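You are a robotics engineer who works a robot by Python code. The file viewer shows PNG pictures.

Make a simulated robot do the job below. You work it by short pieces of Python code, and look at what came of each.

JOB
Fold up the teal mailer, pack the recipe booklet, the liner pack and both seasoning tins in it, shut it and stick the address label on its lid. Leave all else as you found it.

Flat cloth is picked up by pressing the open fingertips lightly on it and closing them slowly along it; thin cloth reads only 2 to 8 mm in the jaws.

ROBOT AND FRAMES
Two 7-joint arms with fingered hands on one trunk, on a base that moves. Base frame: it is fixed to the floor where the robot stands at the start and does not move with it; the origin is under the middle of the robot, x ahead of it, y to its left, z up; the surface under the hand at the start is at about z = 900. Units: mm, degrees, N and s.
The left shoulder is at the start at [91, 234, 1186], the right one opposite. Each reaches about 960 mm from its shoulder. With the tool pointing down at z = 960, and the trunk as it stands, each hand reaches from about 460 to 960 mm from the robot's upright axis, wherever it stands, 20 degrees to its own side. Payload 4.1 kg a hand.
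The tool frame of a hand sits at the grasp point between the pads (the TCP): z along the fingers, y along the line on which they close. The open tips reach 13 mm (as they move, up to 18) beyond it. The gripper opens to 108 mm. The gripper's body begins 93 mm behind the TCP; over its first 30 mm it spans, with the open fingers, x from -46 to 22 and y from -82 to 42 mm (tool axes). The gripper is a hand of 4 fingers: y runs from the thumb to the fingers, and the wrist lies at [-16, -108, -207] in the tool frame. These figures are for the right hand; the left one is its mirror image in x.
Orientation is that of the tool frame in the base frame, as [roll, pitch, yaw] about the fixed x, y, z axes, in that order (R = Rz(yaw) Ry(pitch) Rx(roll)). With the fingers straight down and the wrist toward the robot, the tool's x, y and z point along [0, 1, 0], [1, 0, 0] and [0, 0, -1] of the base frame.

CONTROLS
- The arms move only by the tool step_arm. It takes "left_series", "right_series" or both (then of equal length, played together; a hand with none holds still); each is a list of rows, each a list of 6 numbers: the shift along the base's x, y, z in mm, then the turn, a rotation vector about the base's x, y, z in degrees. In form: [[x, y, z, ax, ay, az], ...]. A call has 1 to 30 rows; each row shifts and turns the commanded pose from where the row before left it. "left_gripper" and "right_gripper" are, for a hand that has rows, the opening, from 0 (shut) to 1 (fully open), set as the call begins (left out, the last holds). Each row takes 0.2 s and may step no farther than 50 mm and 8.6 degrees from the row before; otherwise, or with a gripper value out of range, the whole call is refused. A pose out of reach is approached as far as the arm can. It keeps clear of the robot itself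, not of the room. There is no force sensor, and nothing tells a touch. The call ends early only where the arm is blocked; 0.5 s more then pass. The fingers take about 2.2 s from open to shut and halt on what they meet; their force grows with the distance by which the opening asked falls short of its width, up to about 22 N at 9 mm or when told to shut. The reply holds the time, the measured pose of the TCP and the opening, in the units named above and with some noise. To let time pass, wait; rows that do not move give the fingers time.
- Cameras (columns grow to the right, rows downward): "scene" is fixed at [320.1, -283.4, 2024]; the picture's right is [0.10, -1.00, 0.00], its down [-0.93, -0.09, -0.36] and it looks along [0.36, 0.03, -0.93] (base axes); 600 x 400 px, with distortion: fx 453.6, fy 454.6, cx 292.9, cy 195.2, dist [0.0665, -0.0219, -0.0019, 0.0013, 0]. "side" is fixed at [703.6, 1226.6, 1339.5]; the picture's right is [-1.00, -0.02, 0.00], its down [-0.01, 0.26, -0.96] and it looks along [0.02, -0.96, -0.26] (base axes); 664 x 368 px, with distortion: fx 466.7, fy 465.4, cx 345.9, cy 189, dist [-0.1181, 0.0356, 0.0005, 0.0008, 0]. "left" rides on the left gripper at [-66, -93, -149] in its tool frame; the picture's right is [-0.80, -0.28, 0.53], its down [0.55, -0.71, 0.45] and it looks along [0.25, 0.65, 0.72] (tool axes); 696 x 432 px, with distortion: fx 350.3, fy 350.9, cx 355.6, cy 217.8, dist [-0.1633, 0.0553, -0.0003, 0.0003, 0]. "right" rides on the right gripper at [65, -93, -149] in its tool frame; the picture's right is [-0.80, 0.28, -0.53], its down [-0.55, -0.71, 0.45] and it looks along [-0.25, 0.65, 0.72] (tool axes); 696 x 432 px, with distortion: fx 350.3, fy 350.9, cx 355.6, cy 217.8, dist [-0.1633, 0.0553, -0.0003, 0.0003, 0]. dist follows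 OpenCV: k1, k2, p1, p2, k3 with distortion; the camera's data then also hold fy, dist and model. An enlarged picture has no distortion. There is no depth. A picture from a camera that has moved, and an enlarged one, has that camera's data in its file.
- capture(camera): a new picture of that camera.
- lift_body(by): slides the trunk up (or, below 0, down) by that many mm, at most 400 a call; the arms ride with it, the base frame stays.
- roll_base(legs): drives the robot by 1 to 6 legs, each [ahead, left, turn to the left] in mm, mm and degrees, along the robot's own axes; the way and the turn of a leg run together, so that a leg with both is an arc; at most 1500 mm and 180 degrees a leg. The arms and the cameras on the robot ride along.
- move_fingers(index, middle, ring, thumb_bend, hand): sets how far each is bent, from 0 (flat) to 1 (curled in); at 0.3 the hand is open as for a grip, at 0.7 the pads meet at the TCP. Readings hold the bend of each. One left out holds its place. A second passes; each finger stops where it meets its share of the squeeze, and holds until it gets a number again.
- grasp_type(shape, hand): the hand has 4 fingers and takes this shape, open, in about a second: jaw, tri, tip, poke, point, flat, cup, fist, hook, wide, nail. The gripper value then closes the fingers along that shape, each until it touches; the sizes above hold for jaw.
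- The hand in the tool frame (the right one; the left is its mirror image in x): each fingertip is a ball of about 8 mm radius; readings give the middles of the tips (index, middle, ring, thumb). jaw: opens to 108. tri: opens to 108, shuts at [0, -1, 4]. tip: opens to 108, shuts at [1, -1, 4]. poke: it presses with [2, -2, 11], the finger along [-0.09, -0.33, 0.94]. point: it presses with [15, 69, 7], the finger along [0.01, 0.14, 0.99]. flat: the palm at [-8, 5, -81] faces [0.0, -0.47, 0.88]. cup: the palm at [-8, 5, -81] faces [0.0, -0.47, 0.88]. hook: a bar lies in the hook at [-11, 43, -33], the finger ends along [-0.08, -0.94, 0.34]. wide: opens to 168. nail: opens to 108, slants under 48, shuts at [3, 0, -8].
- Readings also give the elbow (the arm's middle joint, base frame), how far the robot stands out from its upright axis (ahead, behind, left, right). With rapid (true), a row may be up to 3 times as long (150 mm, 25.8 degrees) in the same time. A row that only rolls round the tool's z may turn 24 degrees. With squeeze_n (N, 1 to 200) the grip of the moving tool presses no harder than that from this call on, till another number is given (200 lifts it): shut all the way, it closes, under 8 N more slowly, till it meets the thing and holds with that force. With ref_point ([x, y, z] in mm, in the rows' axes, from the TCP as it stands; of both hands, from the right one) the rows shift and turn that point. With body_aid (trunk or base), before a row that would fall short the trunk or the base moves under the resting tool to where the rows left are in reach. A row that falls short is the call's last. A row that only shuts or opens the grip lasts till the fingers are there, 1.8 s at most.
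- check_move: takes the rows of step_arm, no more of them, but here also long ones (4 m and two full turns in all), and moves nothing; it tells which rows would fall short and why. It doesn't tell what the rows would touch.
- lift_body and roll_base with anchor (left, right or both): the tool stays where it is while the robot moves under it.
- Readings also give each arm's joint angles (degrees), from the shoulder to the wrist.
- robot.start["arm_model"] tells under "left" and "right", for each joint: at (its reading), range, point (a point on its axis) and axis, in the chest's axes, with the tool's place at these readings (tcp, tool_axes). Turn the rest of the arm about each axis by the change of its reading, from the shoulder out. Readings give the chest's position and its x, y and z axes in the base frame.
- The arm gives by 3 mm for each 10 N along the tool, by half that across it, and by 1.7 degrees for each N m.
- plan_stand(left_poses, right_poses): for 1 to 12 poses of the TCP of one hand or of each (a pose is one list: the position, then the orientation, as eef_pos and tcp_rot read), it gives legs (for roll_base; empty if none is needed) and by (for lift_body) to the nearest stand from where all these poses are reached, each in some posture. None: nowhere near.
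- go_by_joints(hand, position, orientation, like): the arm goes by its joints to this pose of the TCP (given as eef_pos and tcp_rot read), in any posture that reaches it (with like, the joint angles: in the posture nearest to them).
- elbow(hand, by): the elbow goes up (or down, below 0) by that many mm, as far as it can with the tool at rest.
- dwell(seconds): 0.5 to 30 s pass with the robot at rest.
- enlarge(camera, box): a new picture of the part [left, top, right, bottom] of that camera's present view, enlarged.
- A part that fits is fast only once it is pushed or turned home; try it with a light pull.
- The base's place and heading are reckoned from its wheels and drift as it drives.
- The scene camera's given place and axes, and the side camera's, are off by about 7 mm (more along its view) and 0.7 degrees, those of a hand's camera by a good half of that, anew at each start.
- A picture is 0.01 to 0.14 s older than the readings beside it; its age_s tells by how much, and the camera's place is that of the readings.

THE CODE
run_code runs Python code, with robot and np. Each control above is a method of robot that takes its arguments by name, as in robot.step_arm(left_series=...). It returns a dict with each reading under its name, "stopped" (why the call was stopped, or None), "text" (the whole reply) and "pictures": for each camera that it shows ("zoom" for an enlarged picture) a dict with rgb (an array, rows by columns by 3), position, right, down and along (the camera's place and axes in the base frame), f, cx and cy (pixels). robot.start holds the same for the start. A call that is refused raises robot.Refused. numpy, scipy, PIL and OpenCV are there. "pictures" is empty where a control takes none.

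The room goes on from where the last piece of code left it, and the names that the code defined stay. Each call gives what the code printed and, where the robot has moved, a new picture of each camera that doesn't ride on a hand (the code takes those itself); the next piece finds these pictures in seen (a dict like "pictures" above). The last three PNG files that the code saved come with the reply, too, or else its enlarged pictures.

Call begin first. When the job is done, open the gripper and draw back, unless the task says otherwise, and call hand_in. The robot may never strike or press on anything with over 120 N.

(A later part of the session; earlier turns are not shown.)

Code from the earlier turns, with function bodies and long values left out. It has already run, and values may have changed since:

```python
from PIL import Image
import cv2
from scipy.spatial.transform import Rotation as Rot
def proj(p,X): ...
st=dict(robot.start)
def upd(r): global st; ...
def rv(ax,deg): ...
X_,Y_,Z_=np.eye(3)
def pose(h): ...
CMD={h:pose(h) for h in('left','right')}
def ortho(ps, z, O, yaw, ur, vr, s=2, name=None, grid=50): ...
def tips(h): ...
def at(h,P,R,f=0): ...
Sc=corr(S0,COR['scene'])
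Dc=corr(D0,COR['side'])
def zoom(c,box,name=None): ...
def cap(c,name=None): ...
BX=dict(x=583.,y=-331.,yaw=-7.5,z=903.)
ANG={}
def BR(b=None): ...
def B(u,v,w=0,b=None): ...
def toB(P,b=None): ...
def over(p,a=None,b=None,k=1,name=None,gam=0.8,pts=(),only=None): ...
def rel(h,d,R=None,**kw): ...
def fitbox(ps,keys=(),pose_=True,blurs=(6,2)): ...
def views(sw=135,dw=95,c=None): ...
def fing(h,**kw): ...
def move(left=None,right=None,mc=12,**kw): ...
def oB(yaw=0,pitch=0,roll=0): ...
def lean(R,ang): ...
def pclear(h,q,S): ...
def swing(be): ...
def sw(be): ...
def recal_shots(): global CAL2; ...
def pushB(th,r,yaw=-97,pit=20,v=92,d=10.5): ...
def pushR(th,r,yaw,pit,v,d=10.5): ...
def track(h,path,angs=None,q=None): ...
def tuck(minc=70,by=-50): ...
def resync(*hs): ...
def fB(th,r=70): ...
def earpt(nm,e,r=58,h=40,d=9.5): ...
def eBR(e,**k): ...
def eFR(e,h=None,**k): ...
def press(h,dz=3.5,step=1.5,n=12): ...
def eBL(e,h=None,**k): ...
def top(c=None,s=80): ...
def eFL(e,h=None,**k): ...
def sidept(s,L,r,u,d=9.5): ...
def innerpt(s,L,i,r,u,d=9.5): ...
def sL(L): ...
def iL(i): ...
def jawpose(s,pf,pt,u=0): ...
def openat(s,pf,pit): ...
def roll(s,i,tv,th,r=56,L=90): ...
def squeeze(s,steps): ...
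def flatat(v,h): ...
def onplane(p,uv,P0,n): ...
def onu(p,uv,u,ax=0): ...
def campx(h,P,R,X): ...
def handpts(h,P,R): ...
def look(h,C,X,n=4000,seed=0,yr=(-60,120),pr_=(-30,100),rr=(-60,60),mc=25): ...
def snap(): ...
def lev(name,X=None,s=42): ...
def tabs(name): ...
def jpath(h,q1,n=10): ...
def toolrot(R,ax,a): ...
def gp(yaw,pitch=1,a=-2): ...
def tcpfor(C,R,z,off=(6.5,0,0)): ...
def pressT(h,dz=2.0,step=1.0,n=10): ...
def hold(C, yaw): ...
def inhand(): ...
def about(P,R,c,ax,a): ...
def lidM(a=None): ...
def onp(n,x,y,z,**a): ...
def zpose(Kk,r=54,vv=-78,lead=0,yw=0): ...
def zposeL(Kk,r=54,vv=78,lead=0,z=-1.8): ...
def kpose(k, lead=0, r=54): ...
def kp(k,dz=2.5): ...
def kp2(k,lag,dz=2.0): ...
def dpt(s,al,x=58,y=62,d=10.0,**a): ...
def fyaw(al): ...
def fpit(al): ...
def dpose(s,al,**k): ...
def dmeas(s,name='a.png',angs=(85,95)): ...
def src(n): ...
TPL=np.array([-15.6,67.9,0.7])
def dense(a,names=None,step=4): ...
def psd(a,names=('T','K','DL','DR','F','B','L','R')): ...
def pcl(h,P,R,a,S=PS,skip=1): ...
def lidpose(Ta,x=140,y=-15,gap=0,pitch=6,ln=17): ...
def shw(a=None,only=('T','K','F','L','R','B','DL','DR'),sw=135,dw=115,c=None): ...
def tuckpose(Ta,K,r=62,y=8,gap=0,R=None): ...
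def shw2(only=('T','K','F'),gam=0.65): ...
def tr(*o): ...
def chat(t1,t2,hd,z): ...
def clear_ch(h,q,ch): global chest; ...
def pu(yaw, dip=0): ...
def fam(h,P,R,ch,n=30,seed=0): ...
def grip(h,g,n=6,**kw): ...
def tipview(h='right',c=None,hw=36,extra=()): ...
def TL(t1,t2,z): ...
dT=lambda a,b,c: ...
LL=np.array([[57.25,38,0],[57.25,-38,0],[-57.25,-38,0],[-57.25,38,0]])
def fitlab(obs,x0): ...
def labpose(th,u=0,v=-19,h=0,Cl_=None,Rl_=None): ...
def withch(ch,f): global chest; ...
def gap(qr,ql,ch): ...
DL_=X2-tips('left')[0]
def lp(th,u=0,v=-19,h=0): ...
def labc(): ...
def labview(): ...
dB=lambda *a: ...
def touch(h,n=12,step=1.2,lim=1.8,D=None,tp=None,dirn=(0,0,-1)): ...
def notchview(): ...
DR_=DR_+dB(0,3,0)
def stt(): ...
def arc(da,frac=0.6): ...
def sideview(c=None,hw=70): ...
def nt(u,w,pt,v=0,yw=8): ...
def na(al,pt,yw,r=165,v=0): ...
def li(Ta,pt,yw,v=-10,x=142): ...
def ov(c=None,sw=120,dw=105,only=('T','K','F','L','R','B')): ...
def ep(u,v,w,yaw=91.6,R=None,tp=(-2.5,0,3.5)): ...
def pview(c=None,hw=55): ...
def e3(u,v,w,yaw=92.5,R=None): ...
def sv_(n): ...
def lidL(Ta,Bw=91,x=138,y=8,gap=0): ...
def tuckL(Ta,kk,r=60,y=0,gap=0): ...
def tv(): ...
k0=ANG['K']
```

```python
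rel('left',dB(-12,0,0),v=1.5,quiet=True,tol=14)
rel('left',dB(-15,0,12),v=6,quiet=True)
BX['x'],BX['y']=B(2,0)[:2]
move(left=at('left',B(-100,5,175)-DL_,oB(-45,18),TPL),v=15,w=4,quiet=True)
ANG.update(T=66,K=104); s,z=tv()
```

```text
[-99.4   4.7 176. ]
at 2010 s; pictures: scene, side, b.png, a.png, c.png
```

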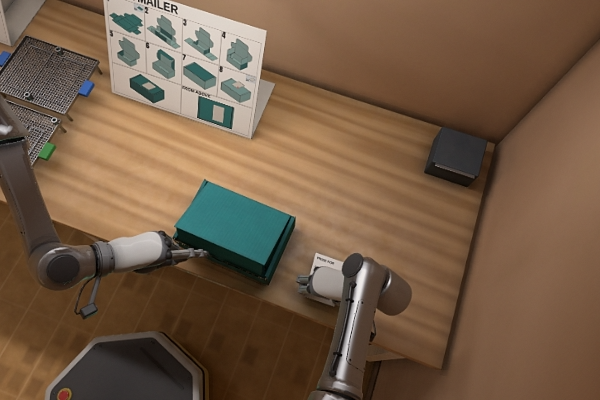

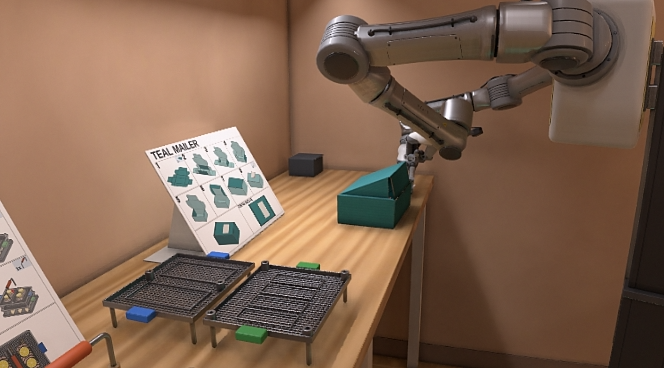

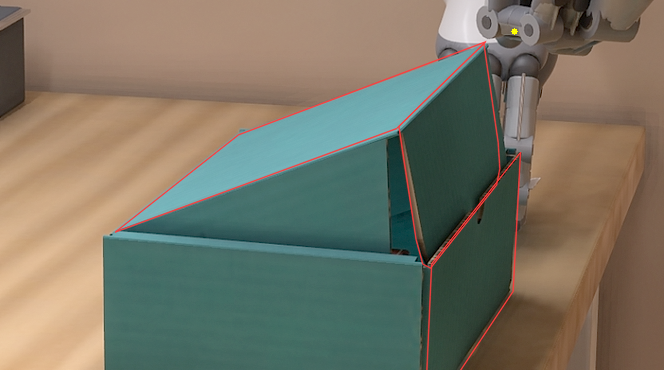

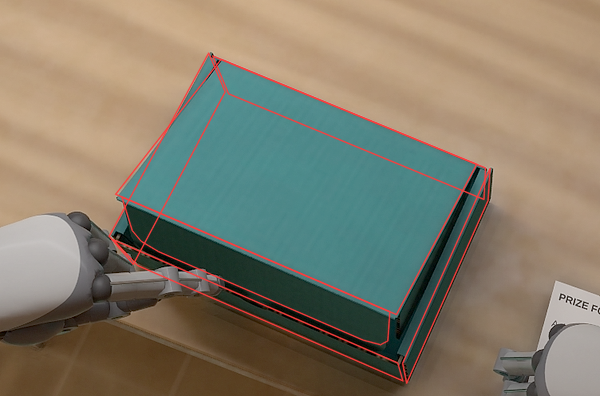

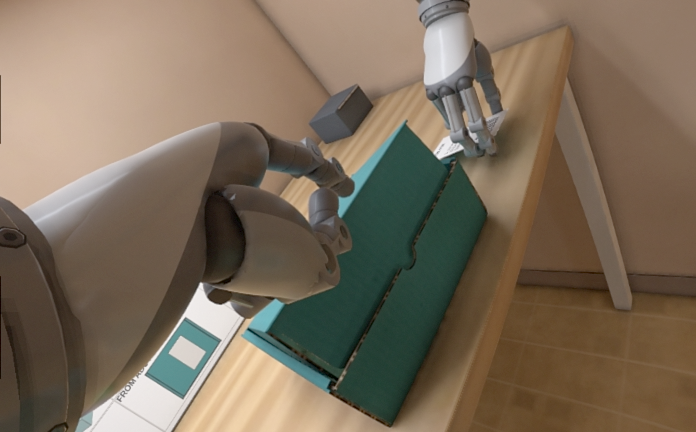

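```python
def lidL2(Ta,x=135,y=0,gap=0):
    p,_=onp('T',x,y,-10.5-gap,T=Ta,B=91); return at('left',p-DL_,oB(-58,6),TPL)
move(left=at('left',B(-40,0,170)-DL_,oB(-58,6),TPL),v=15,w=4,quiet=True)
move(left=lidL2(65,gap=4),v=8,quiet=True)
for Ta in(68,74,80,85,88,90.5,92,93,93.7):
    move(left=lidL2(Ta),v=3,quiet=True,tol=14)
    e=pose('left')[0]-CMD['left'][0]; print(Ta,e.round(1),toB(tips('left')[0]+DL_).round(1))
    if e[2]>2.2: break
upd(robot.dwell(seconds=1))
rel('left',[0,0,20],v=3,quiet=True,tol=14)
move(left=at('left',B(60,150,165)-DL_,oB(-60,8),TPL),v=25)
ANG.update(T=90.5,K=89,B=91)
v=views(100,70,B(0,0,40)); fitbox(v)
over(v[0],name='a.png',only=['T','F','L','R','B']); over(v[1],name='b.png',only=[],gam=0.7); pr=cap('right'); over(pr,name='c.png',only=[],gam=0.6,k=1.3)
```

```text
68 [ 0.4 -1.8 -1. ] [-40.5  -0.8 140.6]
74 [ 1.3 -1.5  1.1] [-44.1  -1.7 130.9]
80 [-0.  -1.   0.3] [-51.    0.9 114.7]
85 [-0.9 -1.9  0.2] [-53.5  -2.5 104.1]
88 [ 0.1 -0.2  0.5] [-54.1   0.5  96.9]
90.5 [ 0.4 -1.8  1. ] [-53.7  -1.   91.6]
92 [ 0.7 -0.2  1.5] [-54.4   2.2  87.3]
93 [-0.4 -0.7  0.7] [-54.7  -0.8  85.4]
93.7 [-1.3 -0.9  2.9] [-54.6  -0.4  85.8]
L inB [ 44.1 224.9 157.8] err [ 0.4 -0.4  1.6] rerr [0.1 0.3 0.3] w 103.7 q [  86   66 -121  112   -5  -14  101] (206, 'housing', 'racks')
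box T [642.3  37.9] yaw -16.7 {'F': 89, 'B': 91, 'DL': 91, 'T': 90, 'BR': 90, 'FR': 90, 'BL': 89, 'FL': 91, 'L': 90, 'Li': 180, 'Ls': 84, 'R': 90, 'Ri': 180, 'Rs': 90, 'K': 89, 'DR': 94}
at 2028 s; pictures: scene, side, a.png, b.png, c.png
```

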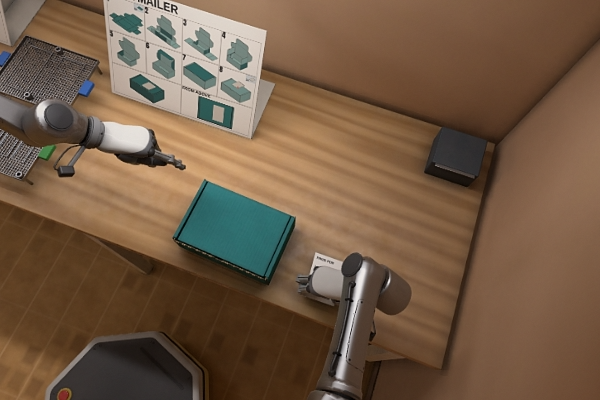

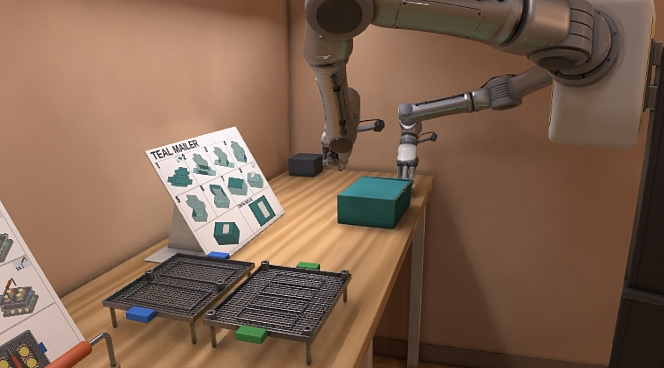

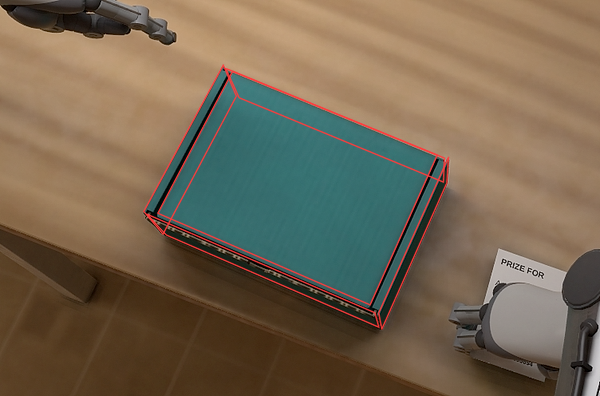

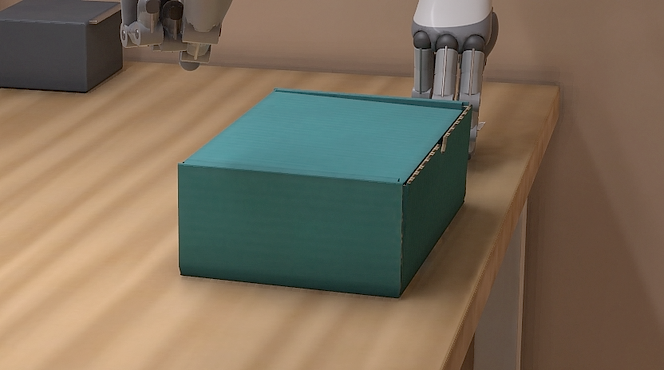

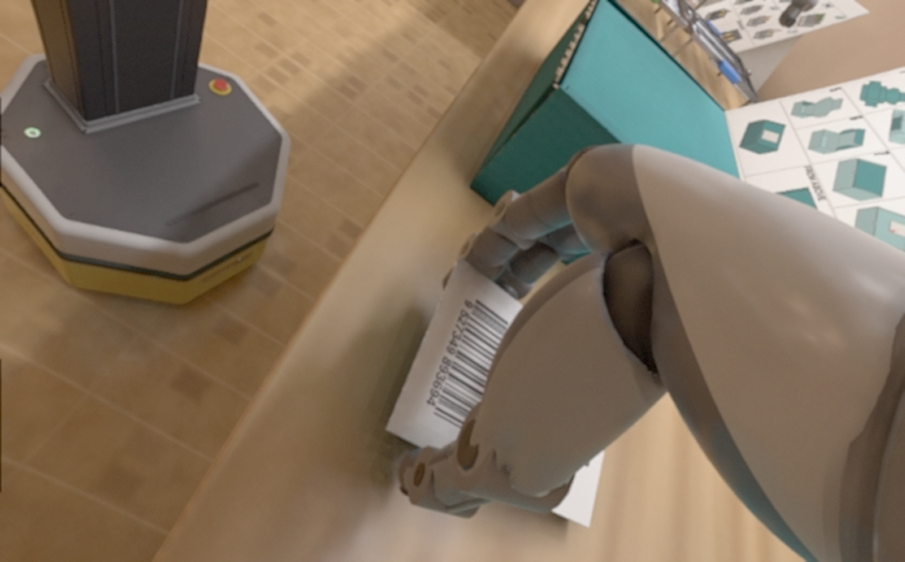

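```python
path=[e3(-55,-250,130,92),e3(-42,-19,130,92),e3(-42,-19,112,92)]
track('right',path)
for p in path: move(right=p,v=12,quiet=True)
TG=[B(57.25*a_,-19+38*b_,82.5 if a_>0 else 78.5) for a_,b_ in((1,1),(1,-1),(-1,-1),(-1,1))]
def labview2():
    c=B(0,-19,100); u=proj(Sc,c)[0]; v=proj(Dc,c)[0]; hw=50
    s=zoom('scene',[u[0]-hw*1.2,u[1]-hw*.8,u[0]+hw*1.2,u[1]+hw*.8]); hw=36; d=zoom('side',[v[0]-hw*1.08,v[1]-hw*.6,v[0]+hw*1.08,v[1]+hw*.6])
    over(s,name='a.png',only=['T'],pts=TG,gam=0.7); over(d,name='b.png',only=[],pts=TG,gam=0.7); pl=cap('left'); over(pl,name='c.png',only=[],gam=0.7,k=1.3); print(toB(tips('right')+DR_).round(1)); return s,d,pl
s,d,pl=labview2()
```

```text
0 [ 59  55 -57  73 116 -81 -85] 0.0 (160, 'wrist', 'rwall') (162, 'palm', 'R')
1 [ 62  45 -64  95 104 -65 -55] 0.0 (214, 'palm', 'table') (131, 'palm', 'T')
2 [ 61  44 -65  94 103 -64 -56] 0.0 (196, 'palm', 'table') (113, 'palm', 'T')
[[-51.1  24.4 109.4]
 [-32.2  21.9 110.2]
 [-12.9 -24.  175.4]
 [-35.8 -59.3 110.9]]
at 2036 s; pictures: scene, side, a.png, b.png, c.png
```

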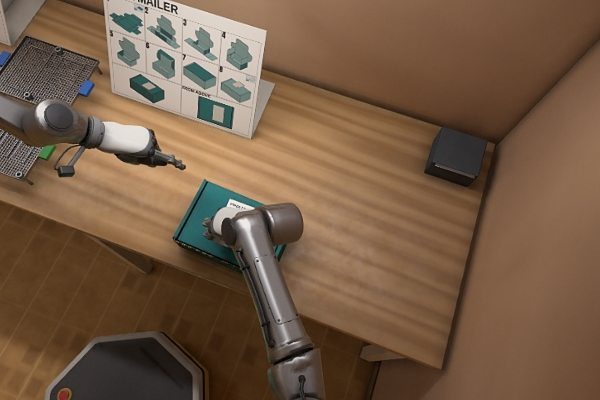

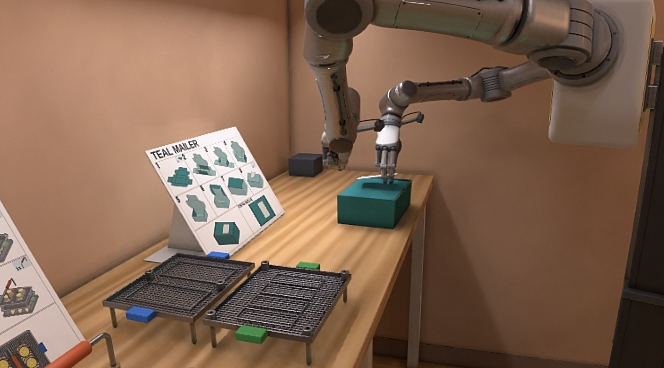

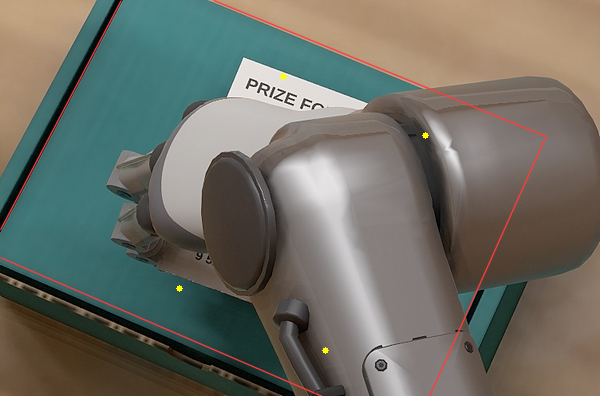

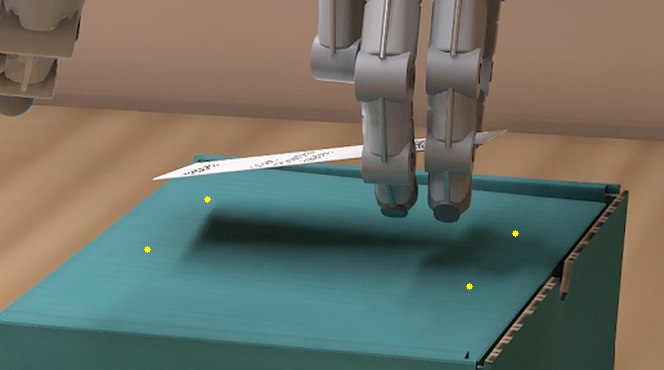

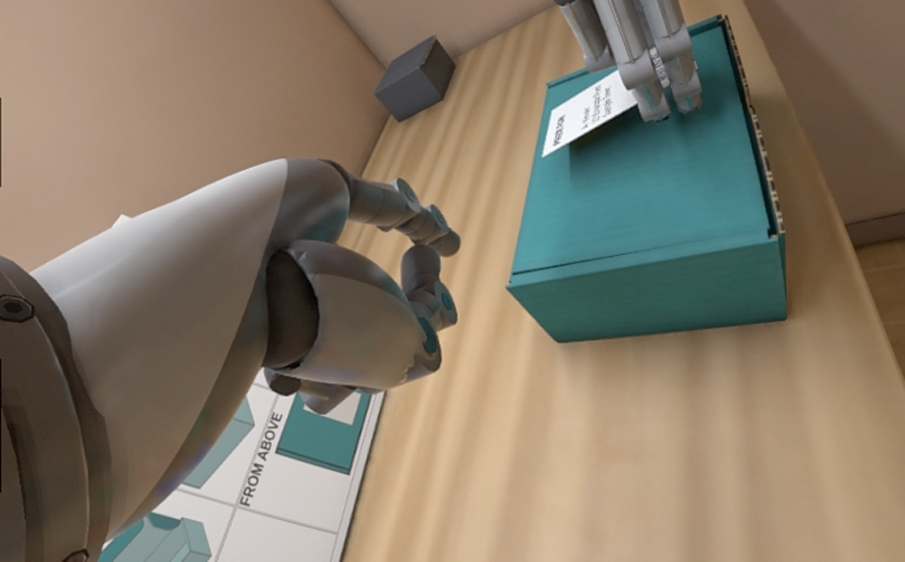

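```python
x0=np.r_[B(0,-15,118),Rot.from_matrix(BR()@rv(Y_,8)).as_rotvec()]
C,RLb=fitlab([(s,0,(243,57)),(s,3,(161,267)),(d,0,(152,179)),(d,1,(192,162)),(d,2,(508,130))],x0)
Q=toB(LL@RLb.T+C); print(Q.round(1),Rot.from_matrix(BR().T@RLb).as_euler('xyz',degrees=True))
im=over(s,only=[],pts=list(LL@RLb.T+C),gam=0.7,name='a.png'); over(d,only=[],pts=list(LL@RLb.T+C),gam=0.7,name='b.png')
pl2=dict(pl); pl2['position']=np.array(pl['position'])+DL_; over(pl2,only=['T'],pts=list(LL@RLb.T+C),gam=0.7,name='c.png',k=1.3)
```

```text
res [ 1.1 -1.1 -1.1  1.1  0.8  0.  -0.3  0.4 -0.6 -0.3]
[[ 50.9  33.7 111.6]
 [ 58.8 -41.   99.9]
 [-53.6 -55.5 116.6]
 [-61.5  19.2 128.4]] [9.  8.4 7.4]
at 2036 s; pictures: a.png, b.png, c.png
```

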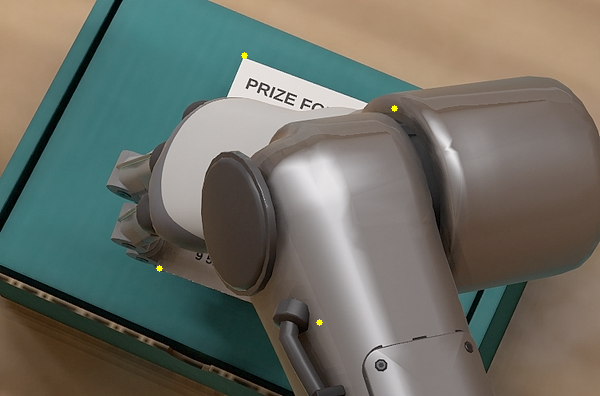

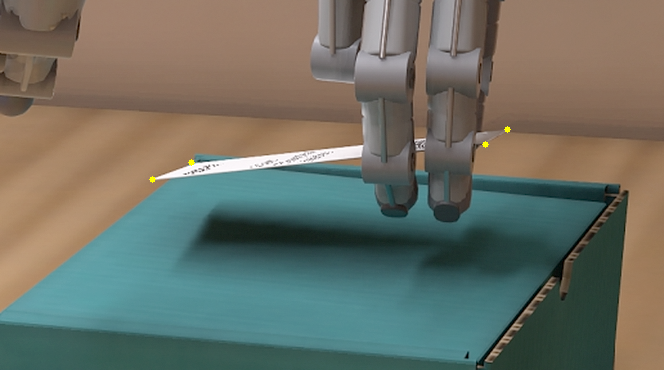

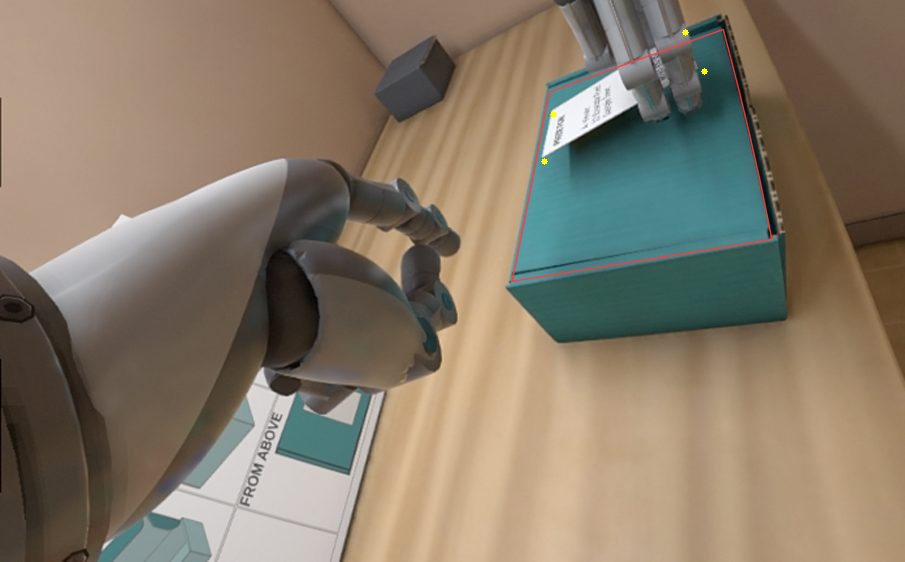

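```python
P0,R0=pose('right'); Lq=(LL@RLb.T+C-P0)@R0
V_=BR()[:,1]; Rp=rv(V_,-3.5)@oB(86,0)
move(right=e3(-41,-19.5,108,R=Rp),v=3,w=1.5,quiet=True)
move(right=e3(-41,-19.5,92,R=Rp),v=2,quiet=True)
P,R=pose('right'); print(toB(Lq@R.T+P).round(1))
s,d,pl=labview2()
```

```text
[[ 54.9  24.3  96.1]
 [ 56.1 -50.8  84.6]
 [-58.  -54.1  94.4]
 [-59.1  21.  106. ]]
[[-46.8  24.7  87.9]
 [-28.3  20.4  89.8]
 [-17.7 -27.1 156. ]
 [-40.  -60.1  90.1]]
at 2039 s; pictures: scene, side, a.png, b.png, c.png
```

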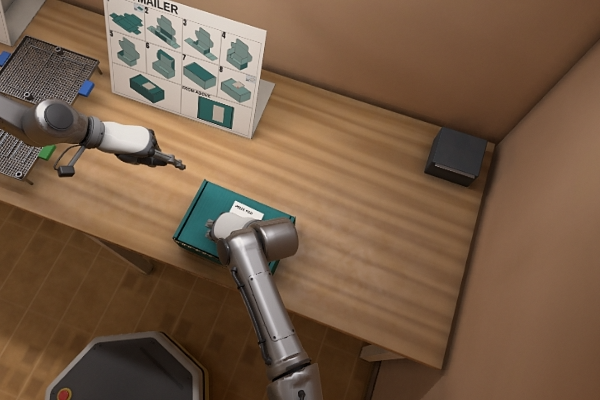

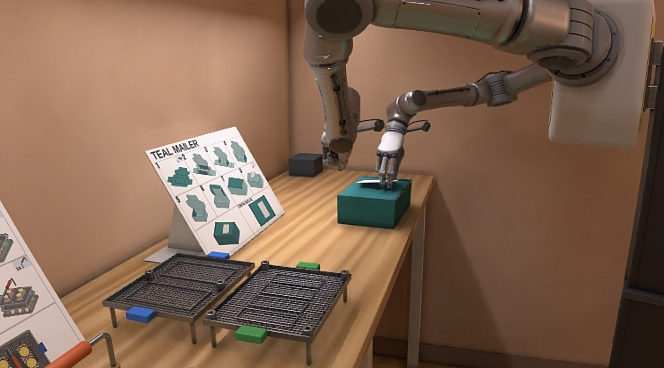

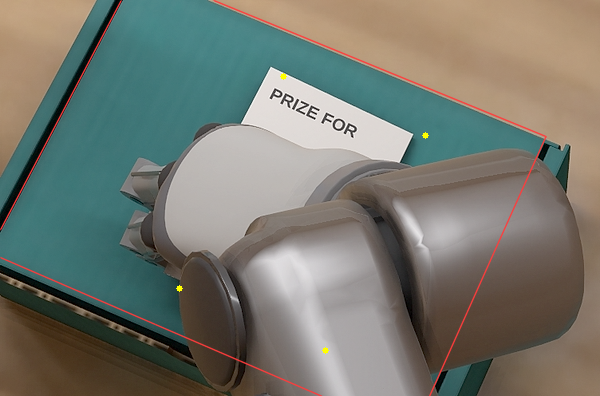

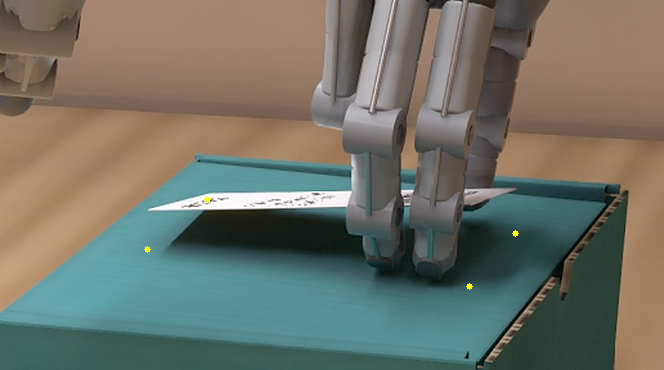

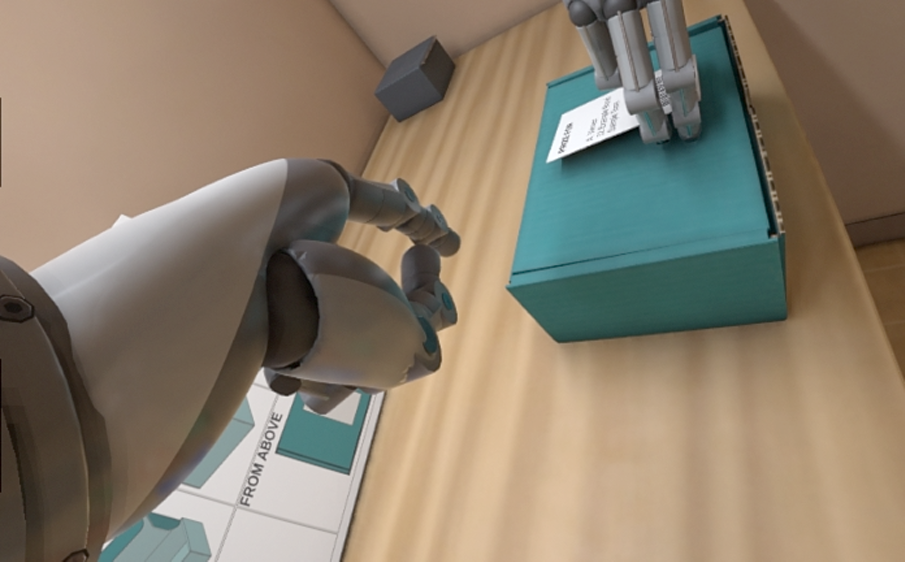

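```python
rel('right',dB(1,-2,-2.2),v=1,quiet=True,tol=14); print(toB(tips('right')+DR_).round(1),st['right_bend'])
w_=proj(Dc,B(0,-19,92))[0]; hw=34; ims=[]
def snap():
    d=zoom('side',[w_[0]-hw*1.08,w_[1]-hw*.6,w_[0]+hw*1.08,w_[1]+hw*.6]); ims.append(over(d,only=[],gam=0.7)[110:330]); print(st['right_bend'],st['right_grip_width'],[t[1] for t in st['right_fingertips']])
snap()
fing('right',index=0.445,middle=0.45,thumb_bend=0.448); snap()
fing('right',index=0.438,middle=0.44,thumb_bend=0.44); snap()
Image.fromarray(np.vstack(ims)).save('a.png')
```

```text
[[-45.   20.8  87.1]
 [-26.5  16.5  89. ]
 [-15.8 -31.  155.2]
 [-38.1 -64.1  89.3]] [0.44, 0.46, 0.96, 0.46]
[0.44, 0.46, 0.96, 0.46] 66.7 [42.5, 39.4, -7.3, -41.7]
[0.44, 0.45, 0.96, 0.44] 71.9 [42.3, 40.9, -7.3, -43.6]
[0.43, 0.44, 0.96, 0.44] 73.4 [43.6, 43.6, -7.3, -43.1]
at 2042 s; pictures: scene, side, a.png
```

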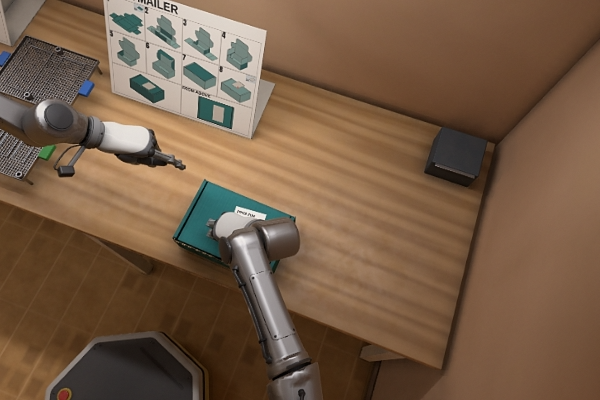

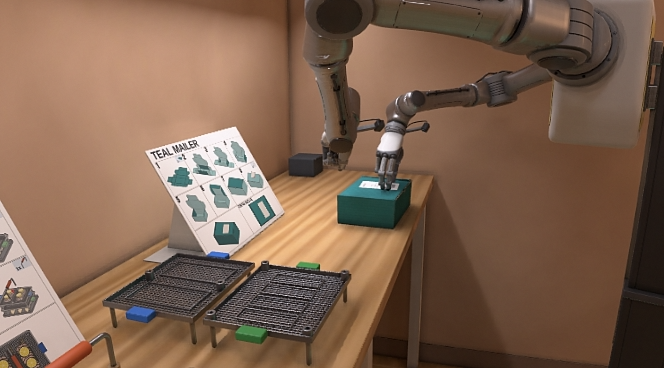

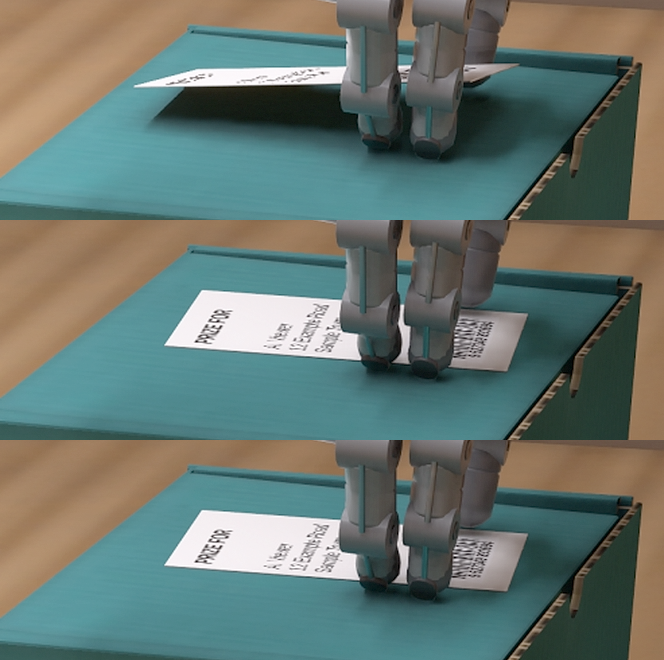

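```python
rel('right',dB(0,0,3),v=1.5,quiet=True,tol=14)
fing('right',index=0.38,middle=0.38,thumb_bend=0.38)
rel('right',dB(0,0,45),v=8,quiet=True)
move(right=e3(-50,-220,150,88),v=25)
def lidtop(n='a.png'):
    c=proj(Sc,B(0,0,80))[0]; s=zoom('scene',[c[0]-72,c[1]-48,c[0]+72,c[1]+48]); ortho([s],903+80.5,B(0,0),BX['yaw'],(-100,100),(-135,135),s=3,name=n,grid=20); return s
s=lidtop()
d=zoom('side',[w_[0]-hw*1.08,w_[1]-hw*.6,w_[0]+hw*1.08,w_[1]+hw*.6]); over(d,name='b.png',only=[],pts=TG,gam=0.7)
```

```text
R inB [ -44.3 -214.3  154.1] err [ 1.4  0.2 -0.3] rerr [-0.  -0.1 -0.1] w 87.1 q [ 60  57 -57  82 115 -76 -75] (169, 'elbow', 'rwall')
at 2048 s; pictures: scene, side, a.png, b.png
```

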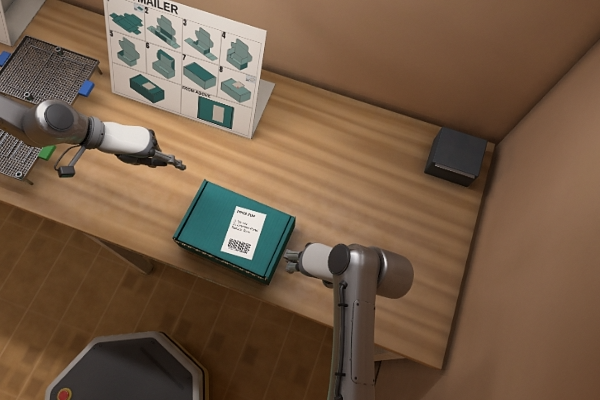

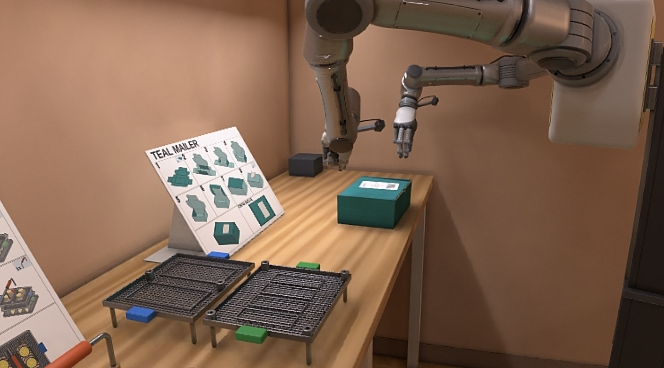

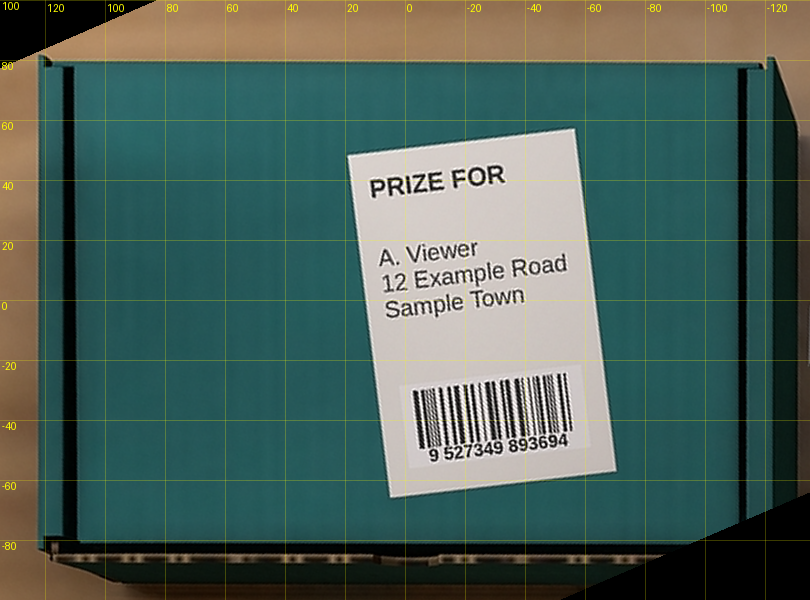

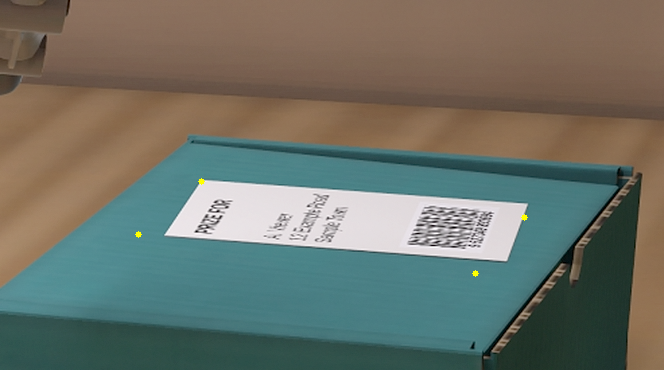

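```python
RL=oB(-58,6)
def lt(u,v,w): return at('left',B(u,v,w)-DL_,RL,TPL)
move(right=e3(-50,-290,150,88),v=25,quiet=True)
move(left=lt(-20,0,135),v=25,quiet=True); move(left=lt(-49,-82,110),v=20,quiet=True); move(left=lt(-49,-82,90),v=5,quiet=True)
for w in(88,87,86,85):
    move(left=lt(-49,-82,w),quiet=True,tol=14); e=pose('left')[0]-CMD['left'][0]; print(w,e.round(1),toB(tips('left')[0]+DL_).round(1))
    if e[2]>1.3 and w<87: break
wl=w
move(left=lt(-49,-67,wl),v=1.5,quiet=True,tol=14); print(toB(tips('left')[0]+DL_).round(1))
s=lidtop(); d=zoom('side',[w_[0]-hw*1.08,w_[1]-hw*.6,w_[0]+hw*1.08,w_[1]+hw*.6]); over(d,name='b.png',only=[],pts=TG,gam=0.7)
pl=cap('left'); over(pl,name='c.png',only=[],gam=0.7)
```

```text
88 [-1.6 -2.1  1.8] [-49.8 -83.   89.8]
87 [-1.8 -1.9  1.3] [-50.1 -82.9  88.3]
86 [-0.5 -1.3  0.9] [-49.  -81.9  86.9]
85 [-0.2 -0.8  2.1] [-48.8 -81.4  87.1]
[-49.5 -68.4  86.8]
at 2059 s; pictures: scene, side, a.png, b.png, c.png
```

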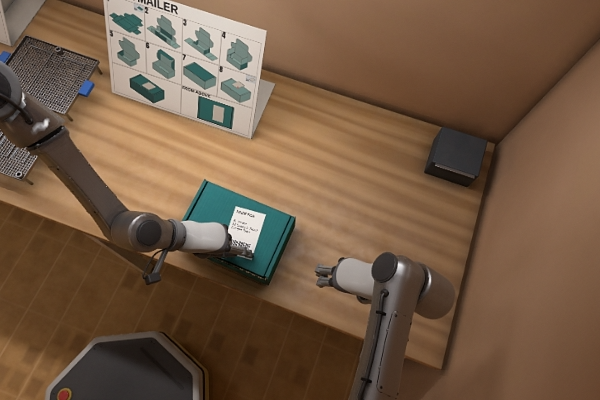

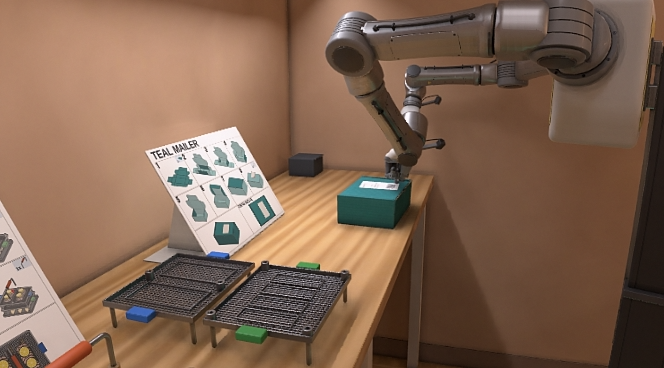

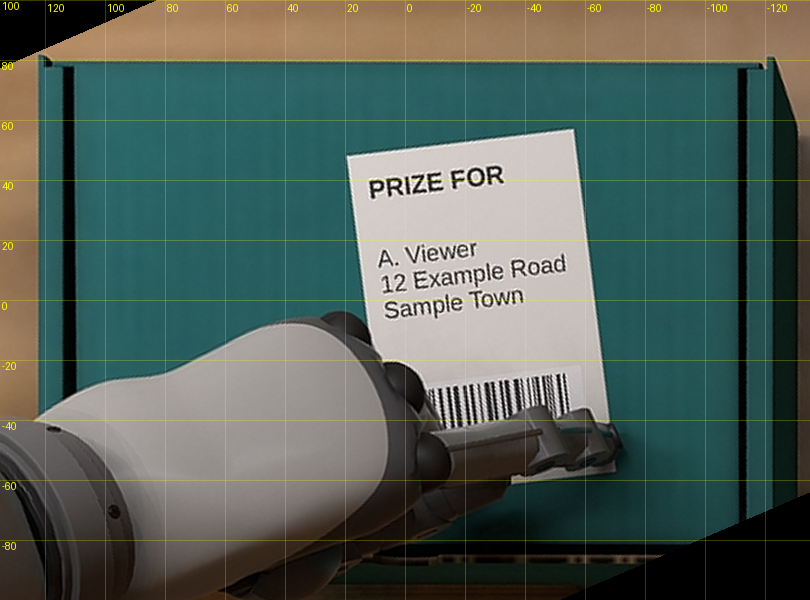

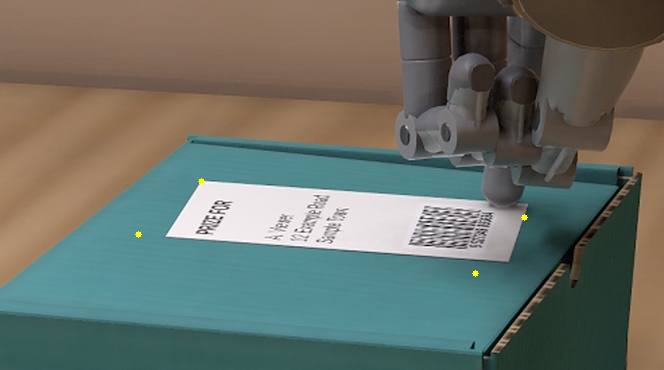

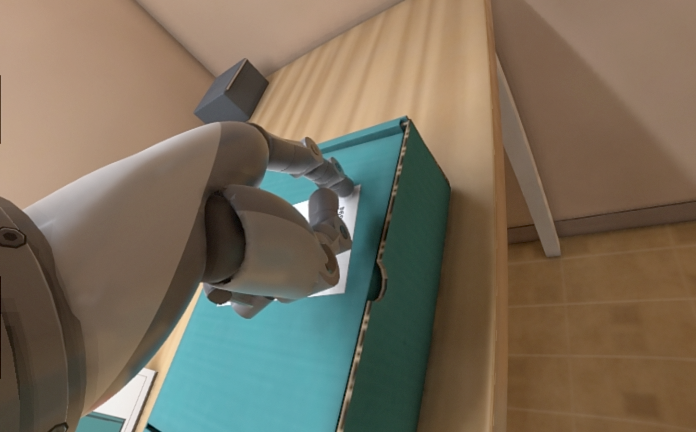

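```python
move(left=lt(-49,-68,90),v=2,quiet=True,tol=14); move(left=lt(-49,-82,90),v=4,quiet=True)
for w in(86,84.5,83.5):
    move(left=lt(-49,-82,w),quiet=True,tol=14); e=pose('left')[0]-CMD['left'][0]; print(w,e.round(1),toB(tips('left')[0]+DL_).round(1))
move(left=lt(-49,-69,83.5),v=1.2,quiet=True,tol=14); print((pose('left')[0]-CMD['left'][0]).round(1),toB(tips('left')[0]+DL_).round(1))
s=lidtop(); d=zoom('side',[w_[0]-hw*1.08,w_[1]-hw*.6,w_[0]+hw*1.08,w_[1]+hw*.6]); over(d,name='b.png',only=[],pts=TG,gam=0.7)
z=robot.enlarge(camera='left',box=[280,130,420,260])['pictures']['zoom']; over(z,name='c.png',only=[],gam=0.7)
```

```text
86 [-0.9 -2.3  2.3] [-49.1 -83.   88.3]
84.5 [ 0.3 -2.6  1.9] [-47.9 -82.9  86.4]
83.5 [-1.8 -2.6  2.2] [-49.4 -84.9  86. ]
[-1.5 -1.7  2.3] [-49.4 -70.9  86.4]
at 2066 s; pictures: scene, side, a.png, b.png, c.png
```

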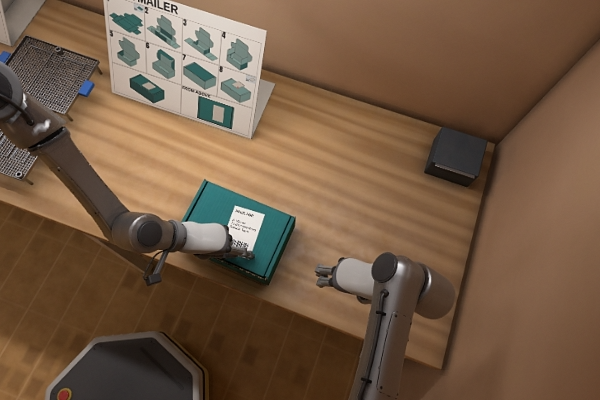

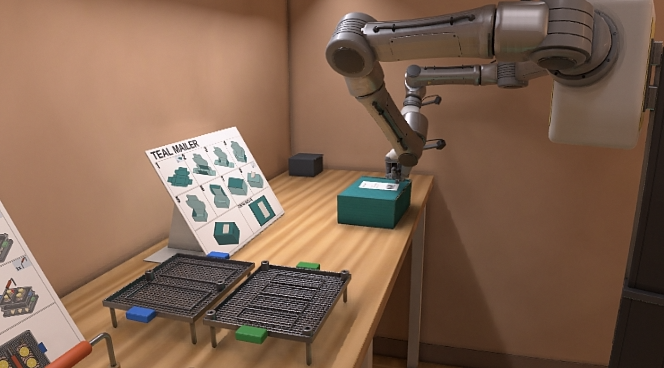

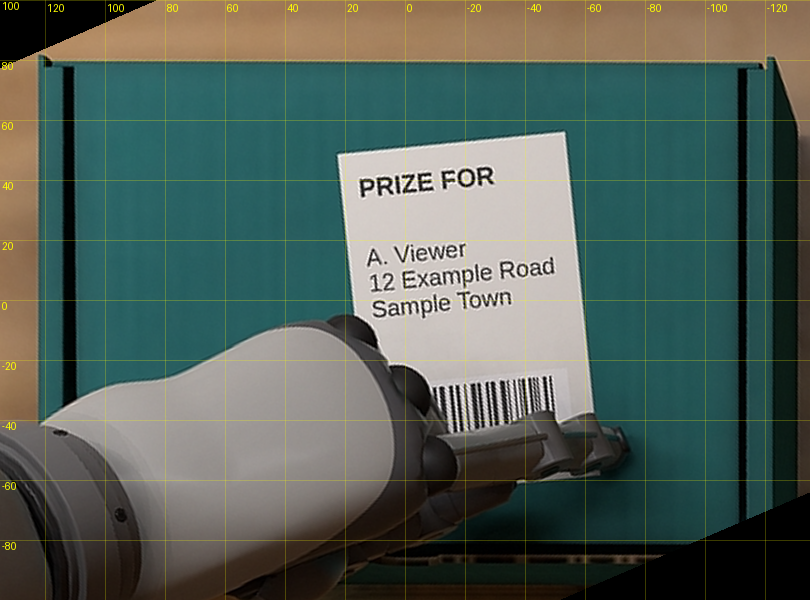

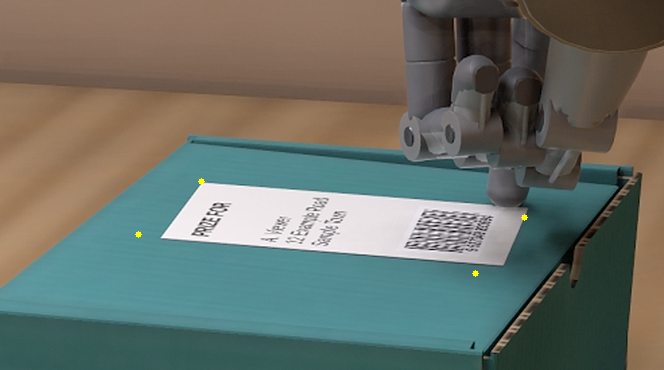

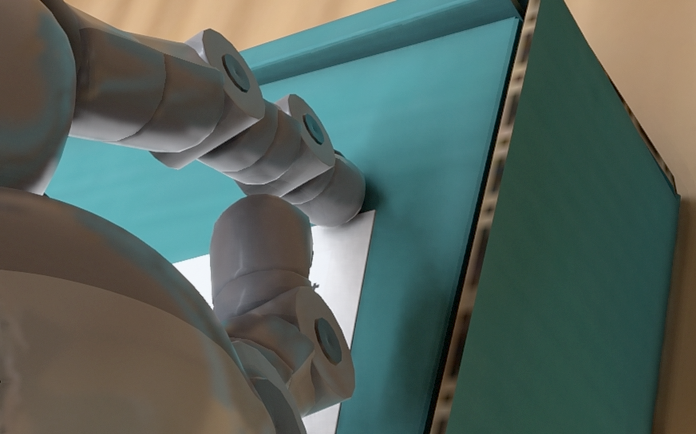

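```python
move(left=lt(-50,-57,83.5),v=1.2,quiet=True,tol=14)
move(left=lt(-50,-61,84.5),v=2,quiet=True,tol=14); move(left=lt(-50,-62,105),v=6,quiet=True,tol=14)
move(left=lt(47,48,105),v=20,quiet=True)
s=lidtop()
def corners(s):
    im=np.asarray(ortho([s],903+80.5,B(0,0),BX['yaw'],(-100,100),(-135,135),s=3,grid=0)).astype(int)
    m=((im[...,0]>120)&(im[...,2]>110)&(abs(im[...,0]-im[...,2])<30)).astype(np.uint8); m[:70]=0; m[535:]=0; m[:,:150]=0; m[:,720:]=0
    m=cv2.morphologyEx(m,cv2.MORPH_OPEN,np.ones((3,3)))
    cs,_=cv2.findContours(m,cv2.RETR_EXTERNAL,cv2.CHAIN_APPROX_NONE); c=max(cs,key=cv2.contourArea); r=cv2.minAreaRect(c); bp=cv2.boxPoints(r)
    Q=np.c_[100-bp[:,1]/3,135-bp[:,0]/3]; Q=Q[np.lexsort((-Q[:,1],-np.sign(Q[:,0])))]
    ax=Q[:2].mean(0)-Q[2:].mean(0); print(Q.round(1).tolist(),'centre',Q.mean(0).round(1),'yaw %.1f'%np.degrees(np.arctan2(ax[1],ax[0]))); return Q
Q=corners(s)
```

```text
[[48.599998474121094, 23.100000381469727], [56.5, -52.70000076293945], [-66.19999694824219, 11.100000381469727], [-58.29999923706055, -64.69999694824219]] centre [ -4.8 -20.8] yaw 6.0
at 2073 s; pictures: scene, side, a.png
```

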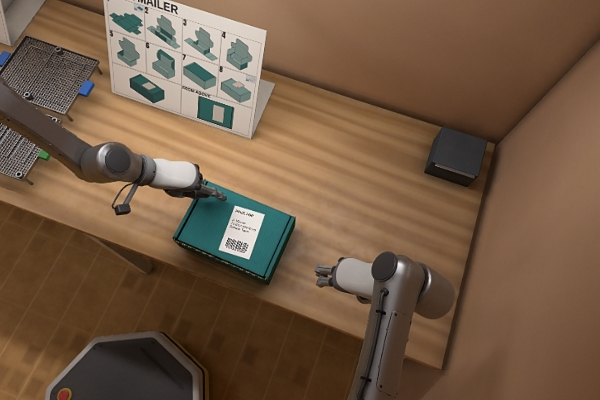

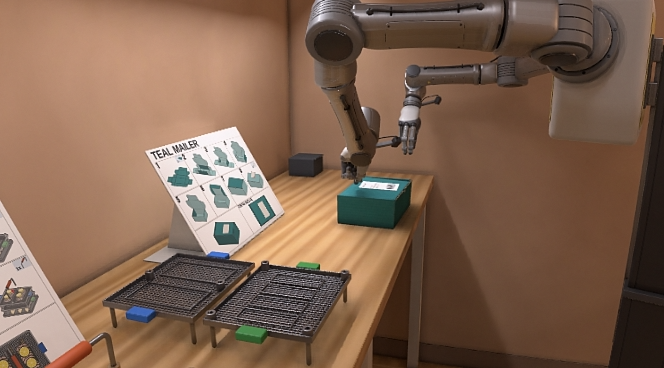

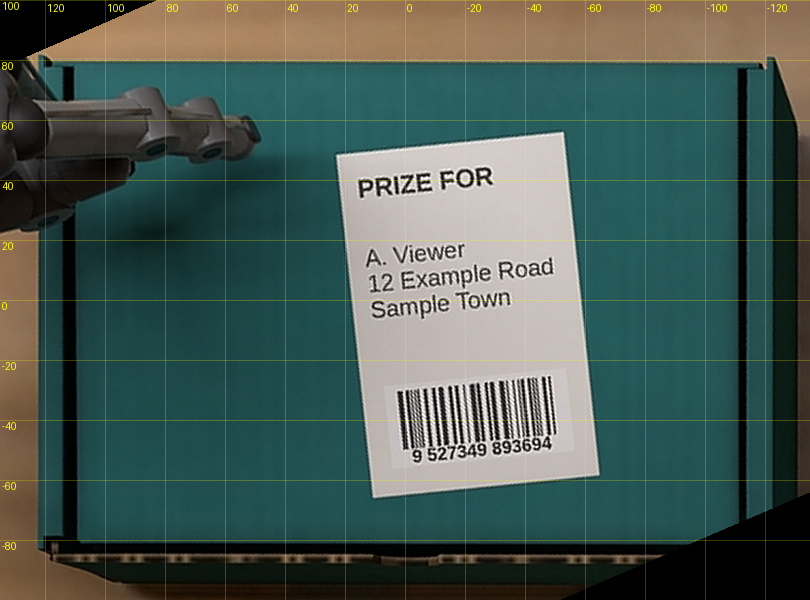

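```python
move(left=lt(42,36,94),v=5,quiet=True)
for w in(91,89.5,88.5,87.5,86.7):
    move(left=lt(42,36,w),quiet=True,tol=14); e=pose('left')[0]-CMD['left'][0]; tw=toB(tips('left')[0]+DL_); print(w,e.round(1),tw.round(1))
move(left=lt(42,19,86.7),v=1.2,quiet=True,tol=14); print((pose('left')[0]-CMD['left'][0]).round(1),toB(tips('left')[0]+DL_).round(1))
z=robot.enlarge(camera='left',box=[280,130,420,260])['pictures']['zoom']; over(z,name='c.png',only=[],gam=0.7)
move(left=lt(42,21,105),v=5,quiet=True,tol=14); move(left=lt(47,55,110),v=15,quiet=True)
s=lidtop(); Q=corners(s)
```

```text
91 [-1.  -0.8  1.3] [41.8 35.4 92.3]
89.5 [-1.4 -0.7 -0.3] [41.4 35.4 89.2]
88.5 [-1.4 -1.7  1.4] [41.7 34.4 89.9]
87.5 [-0.3 -0.5  1. ] [42.4 35.9 88.5]
86.7 [-2.6 -1.   1.6] [40.3 34.8 88.3]
[-1.7  0.2  2.3] [40.2 19.6 89.5]
[[48.599998474121094, 23.100000381469727], [56.5, -52.79999923706055], [-66.19999694824219, 11.100000381469727], [-58.29999923706055, -64.69999694824219]] centre [ -4.8 -20.8] yaw 6.0
at 2083 s; pictures: scene, side, c.png, a.png
```

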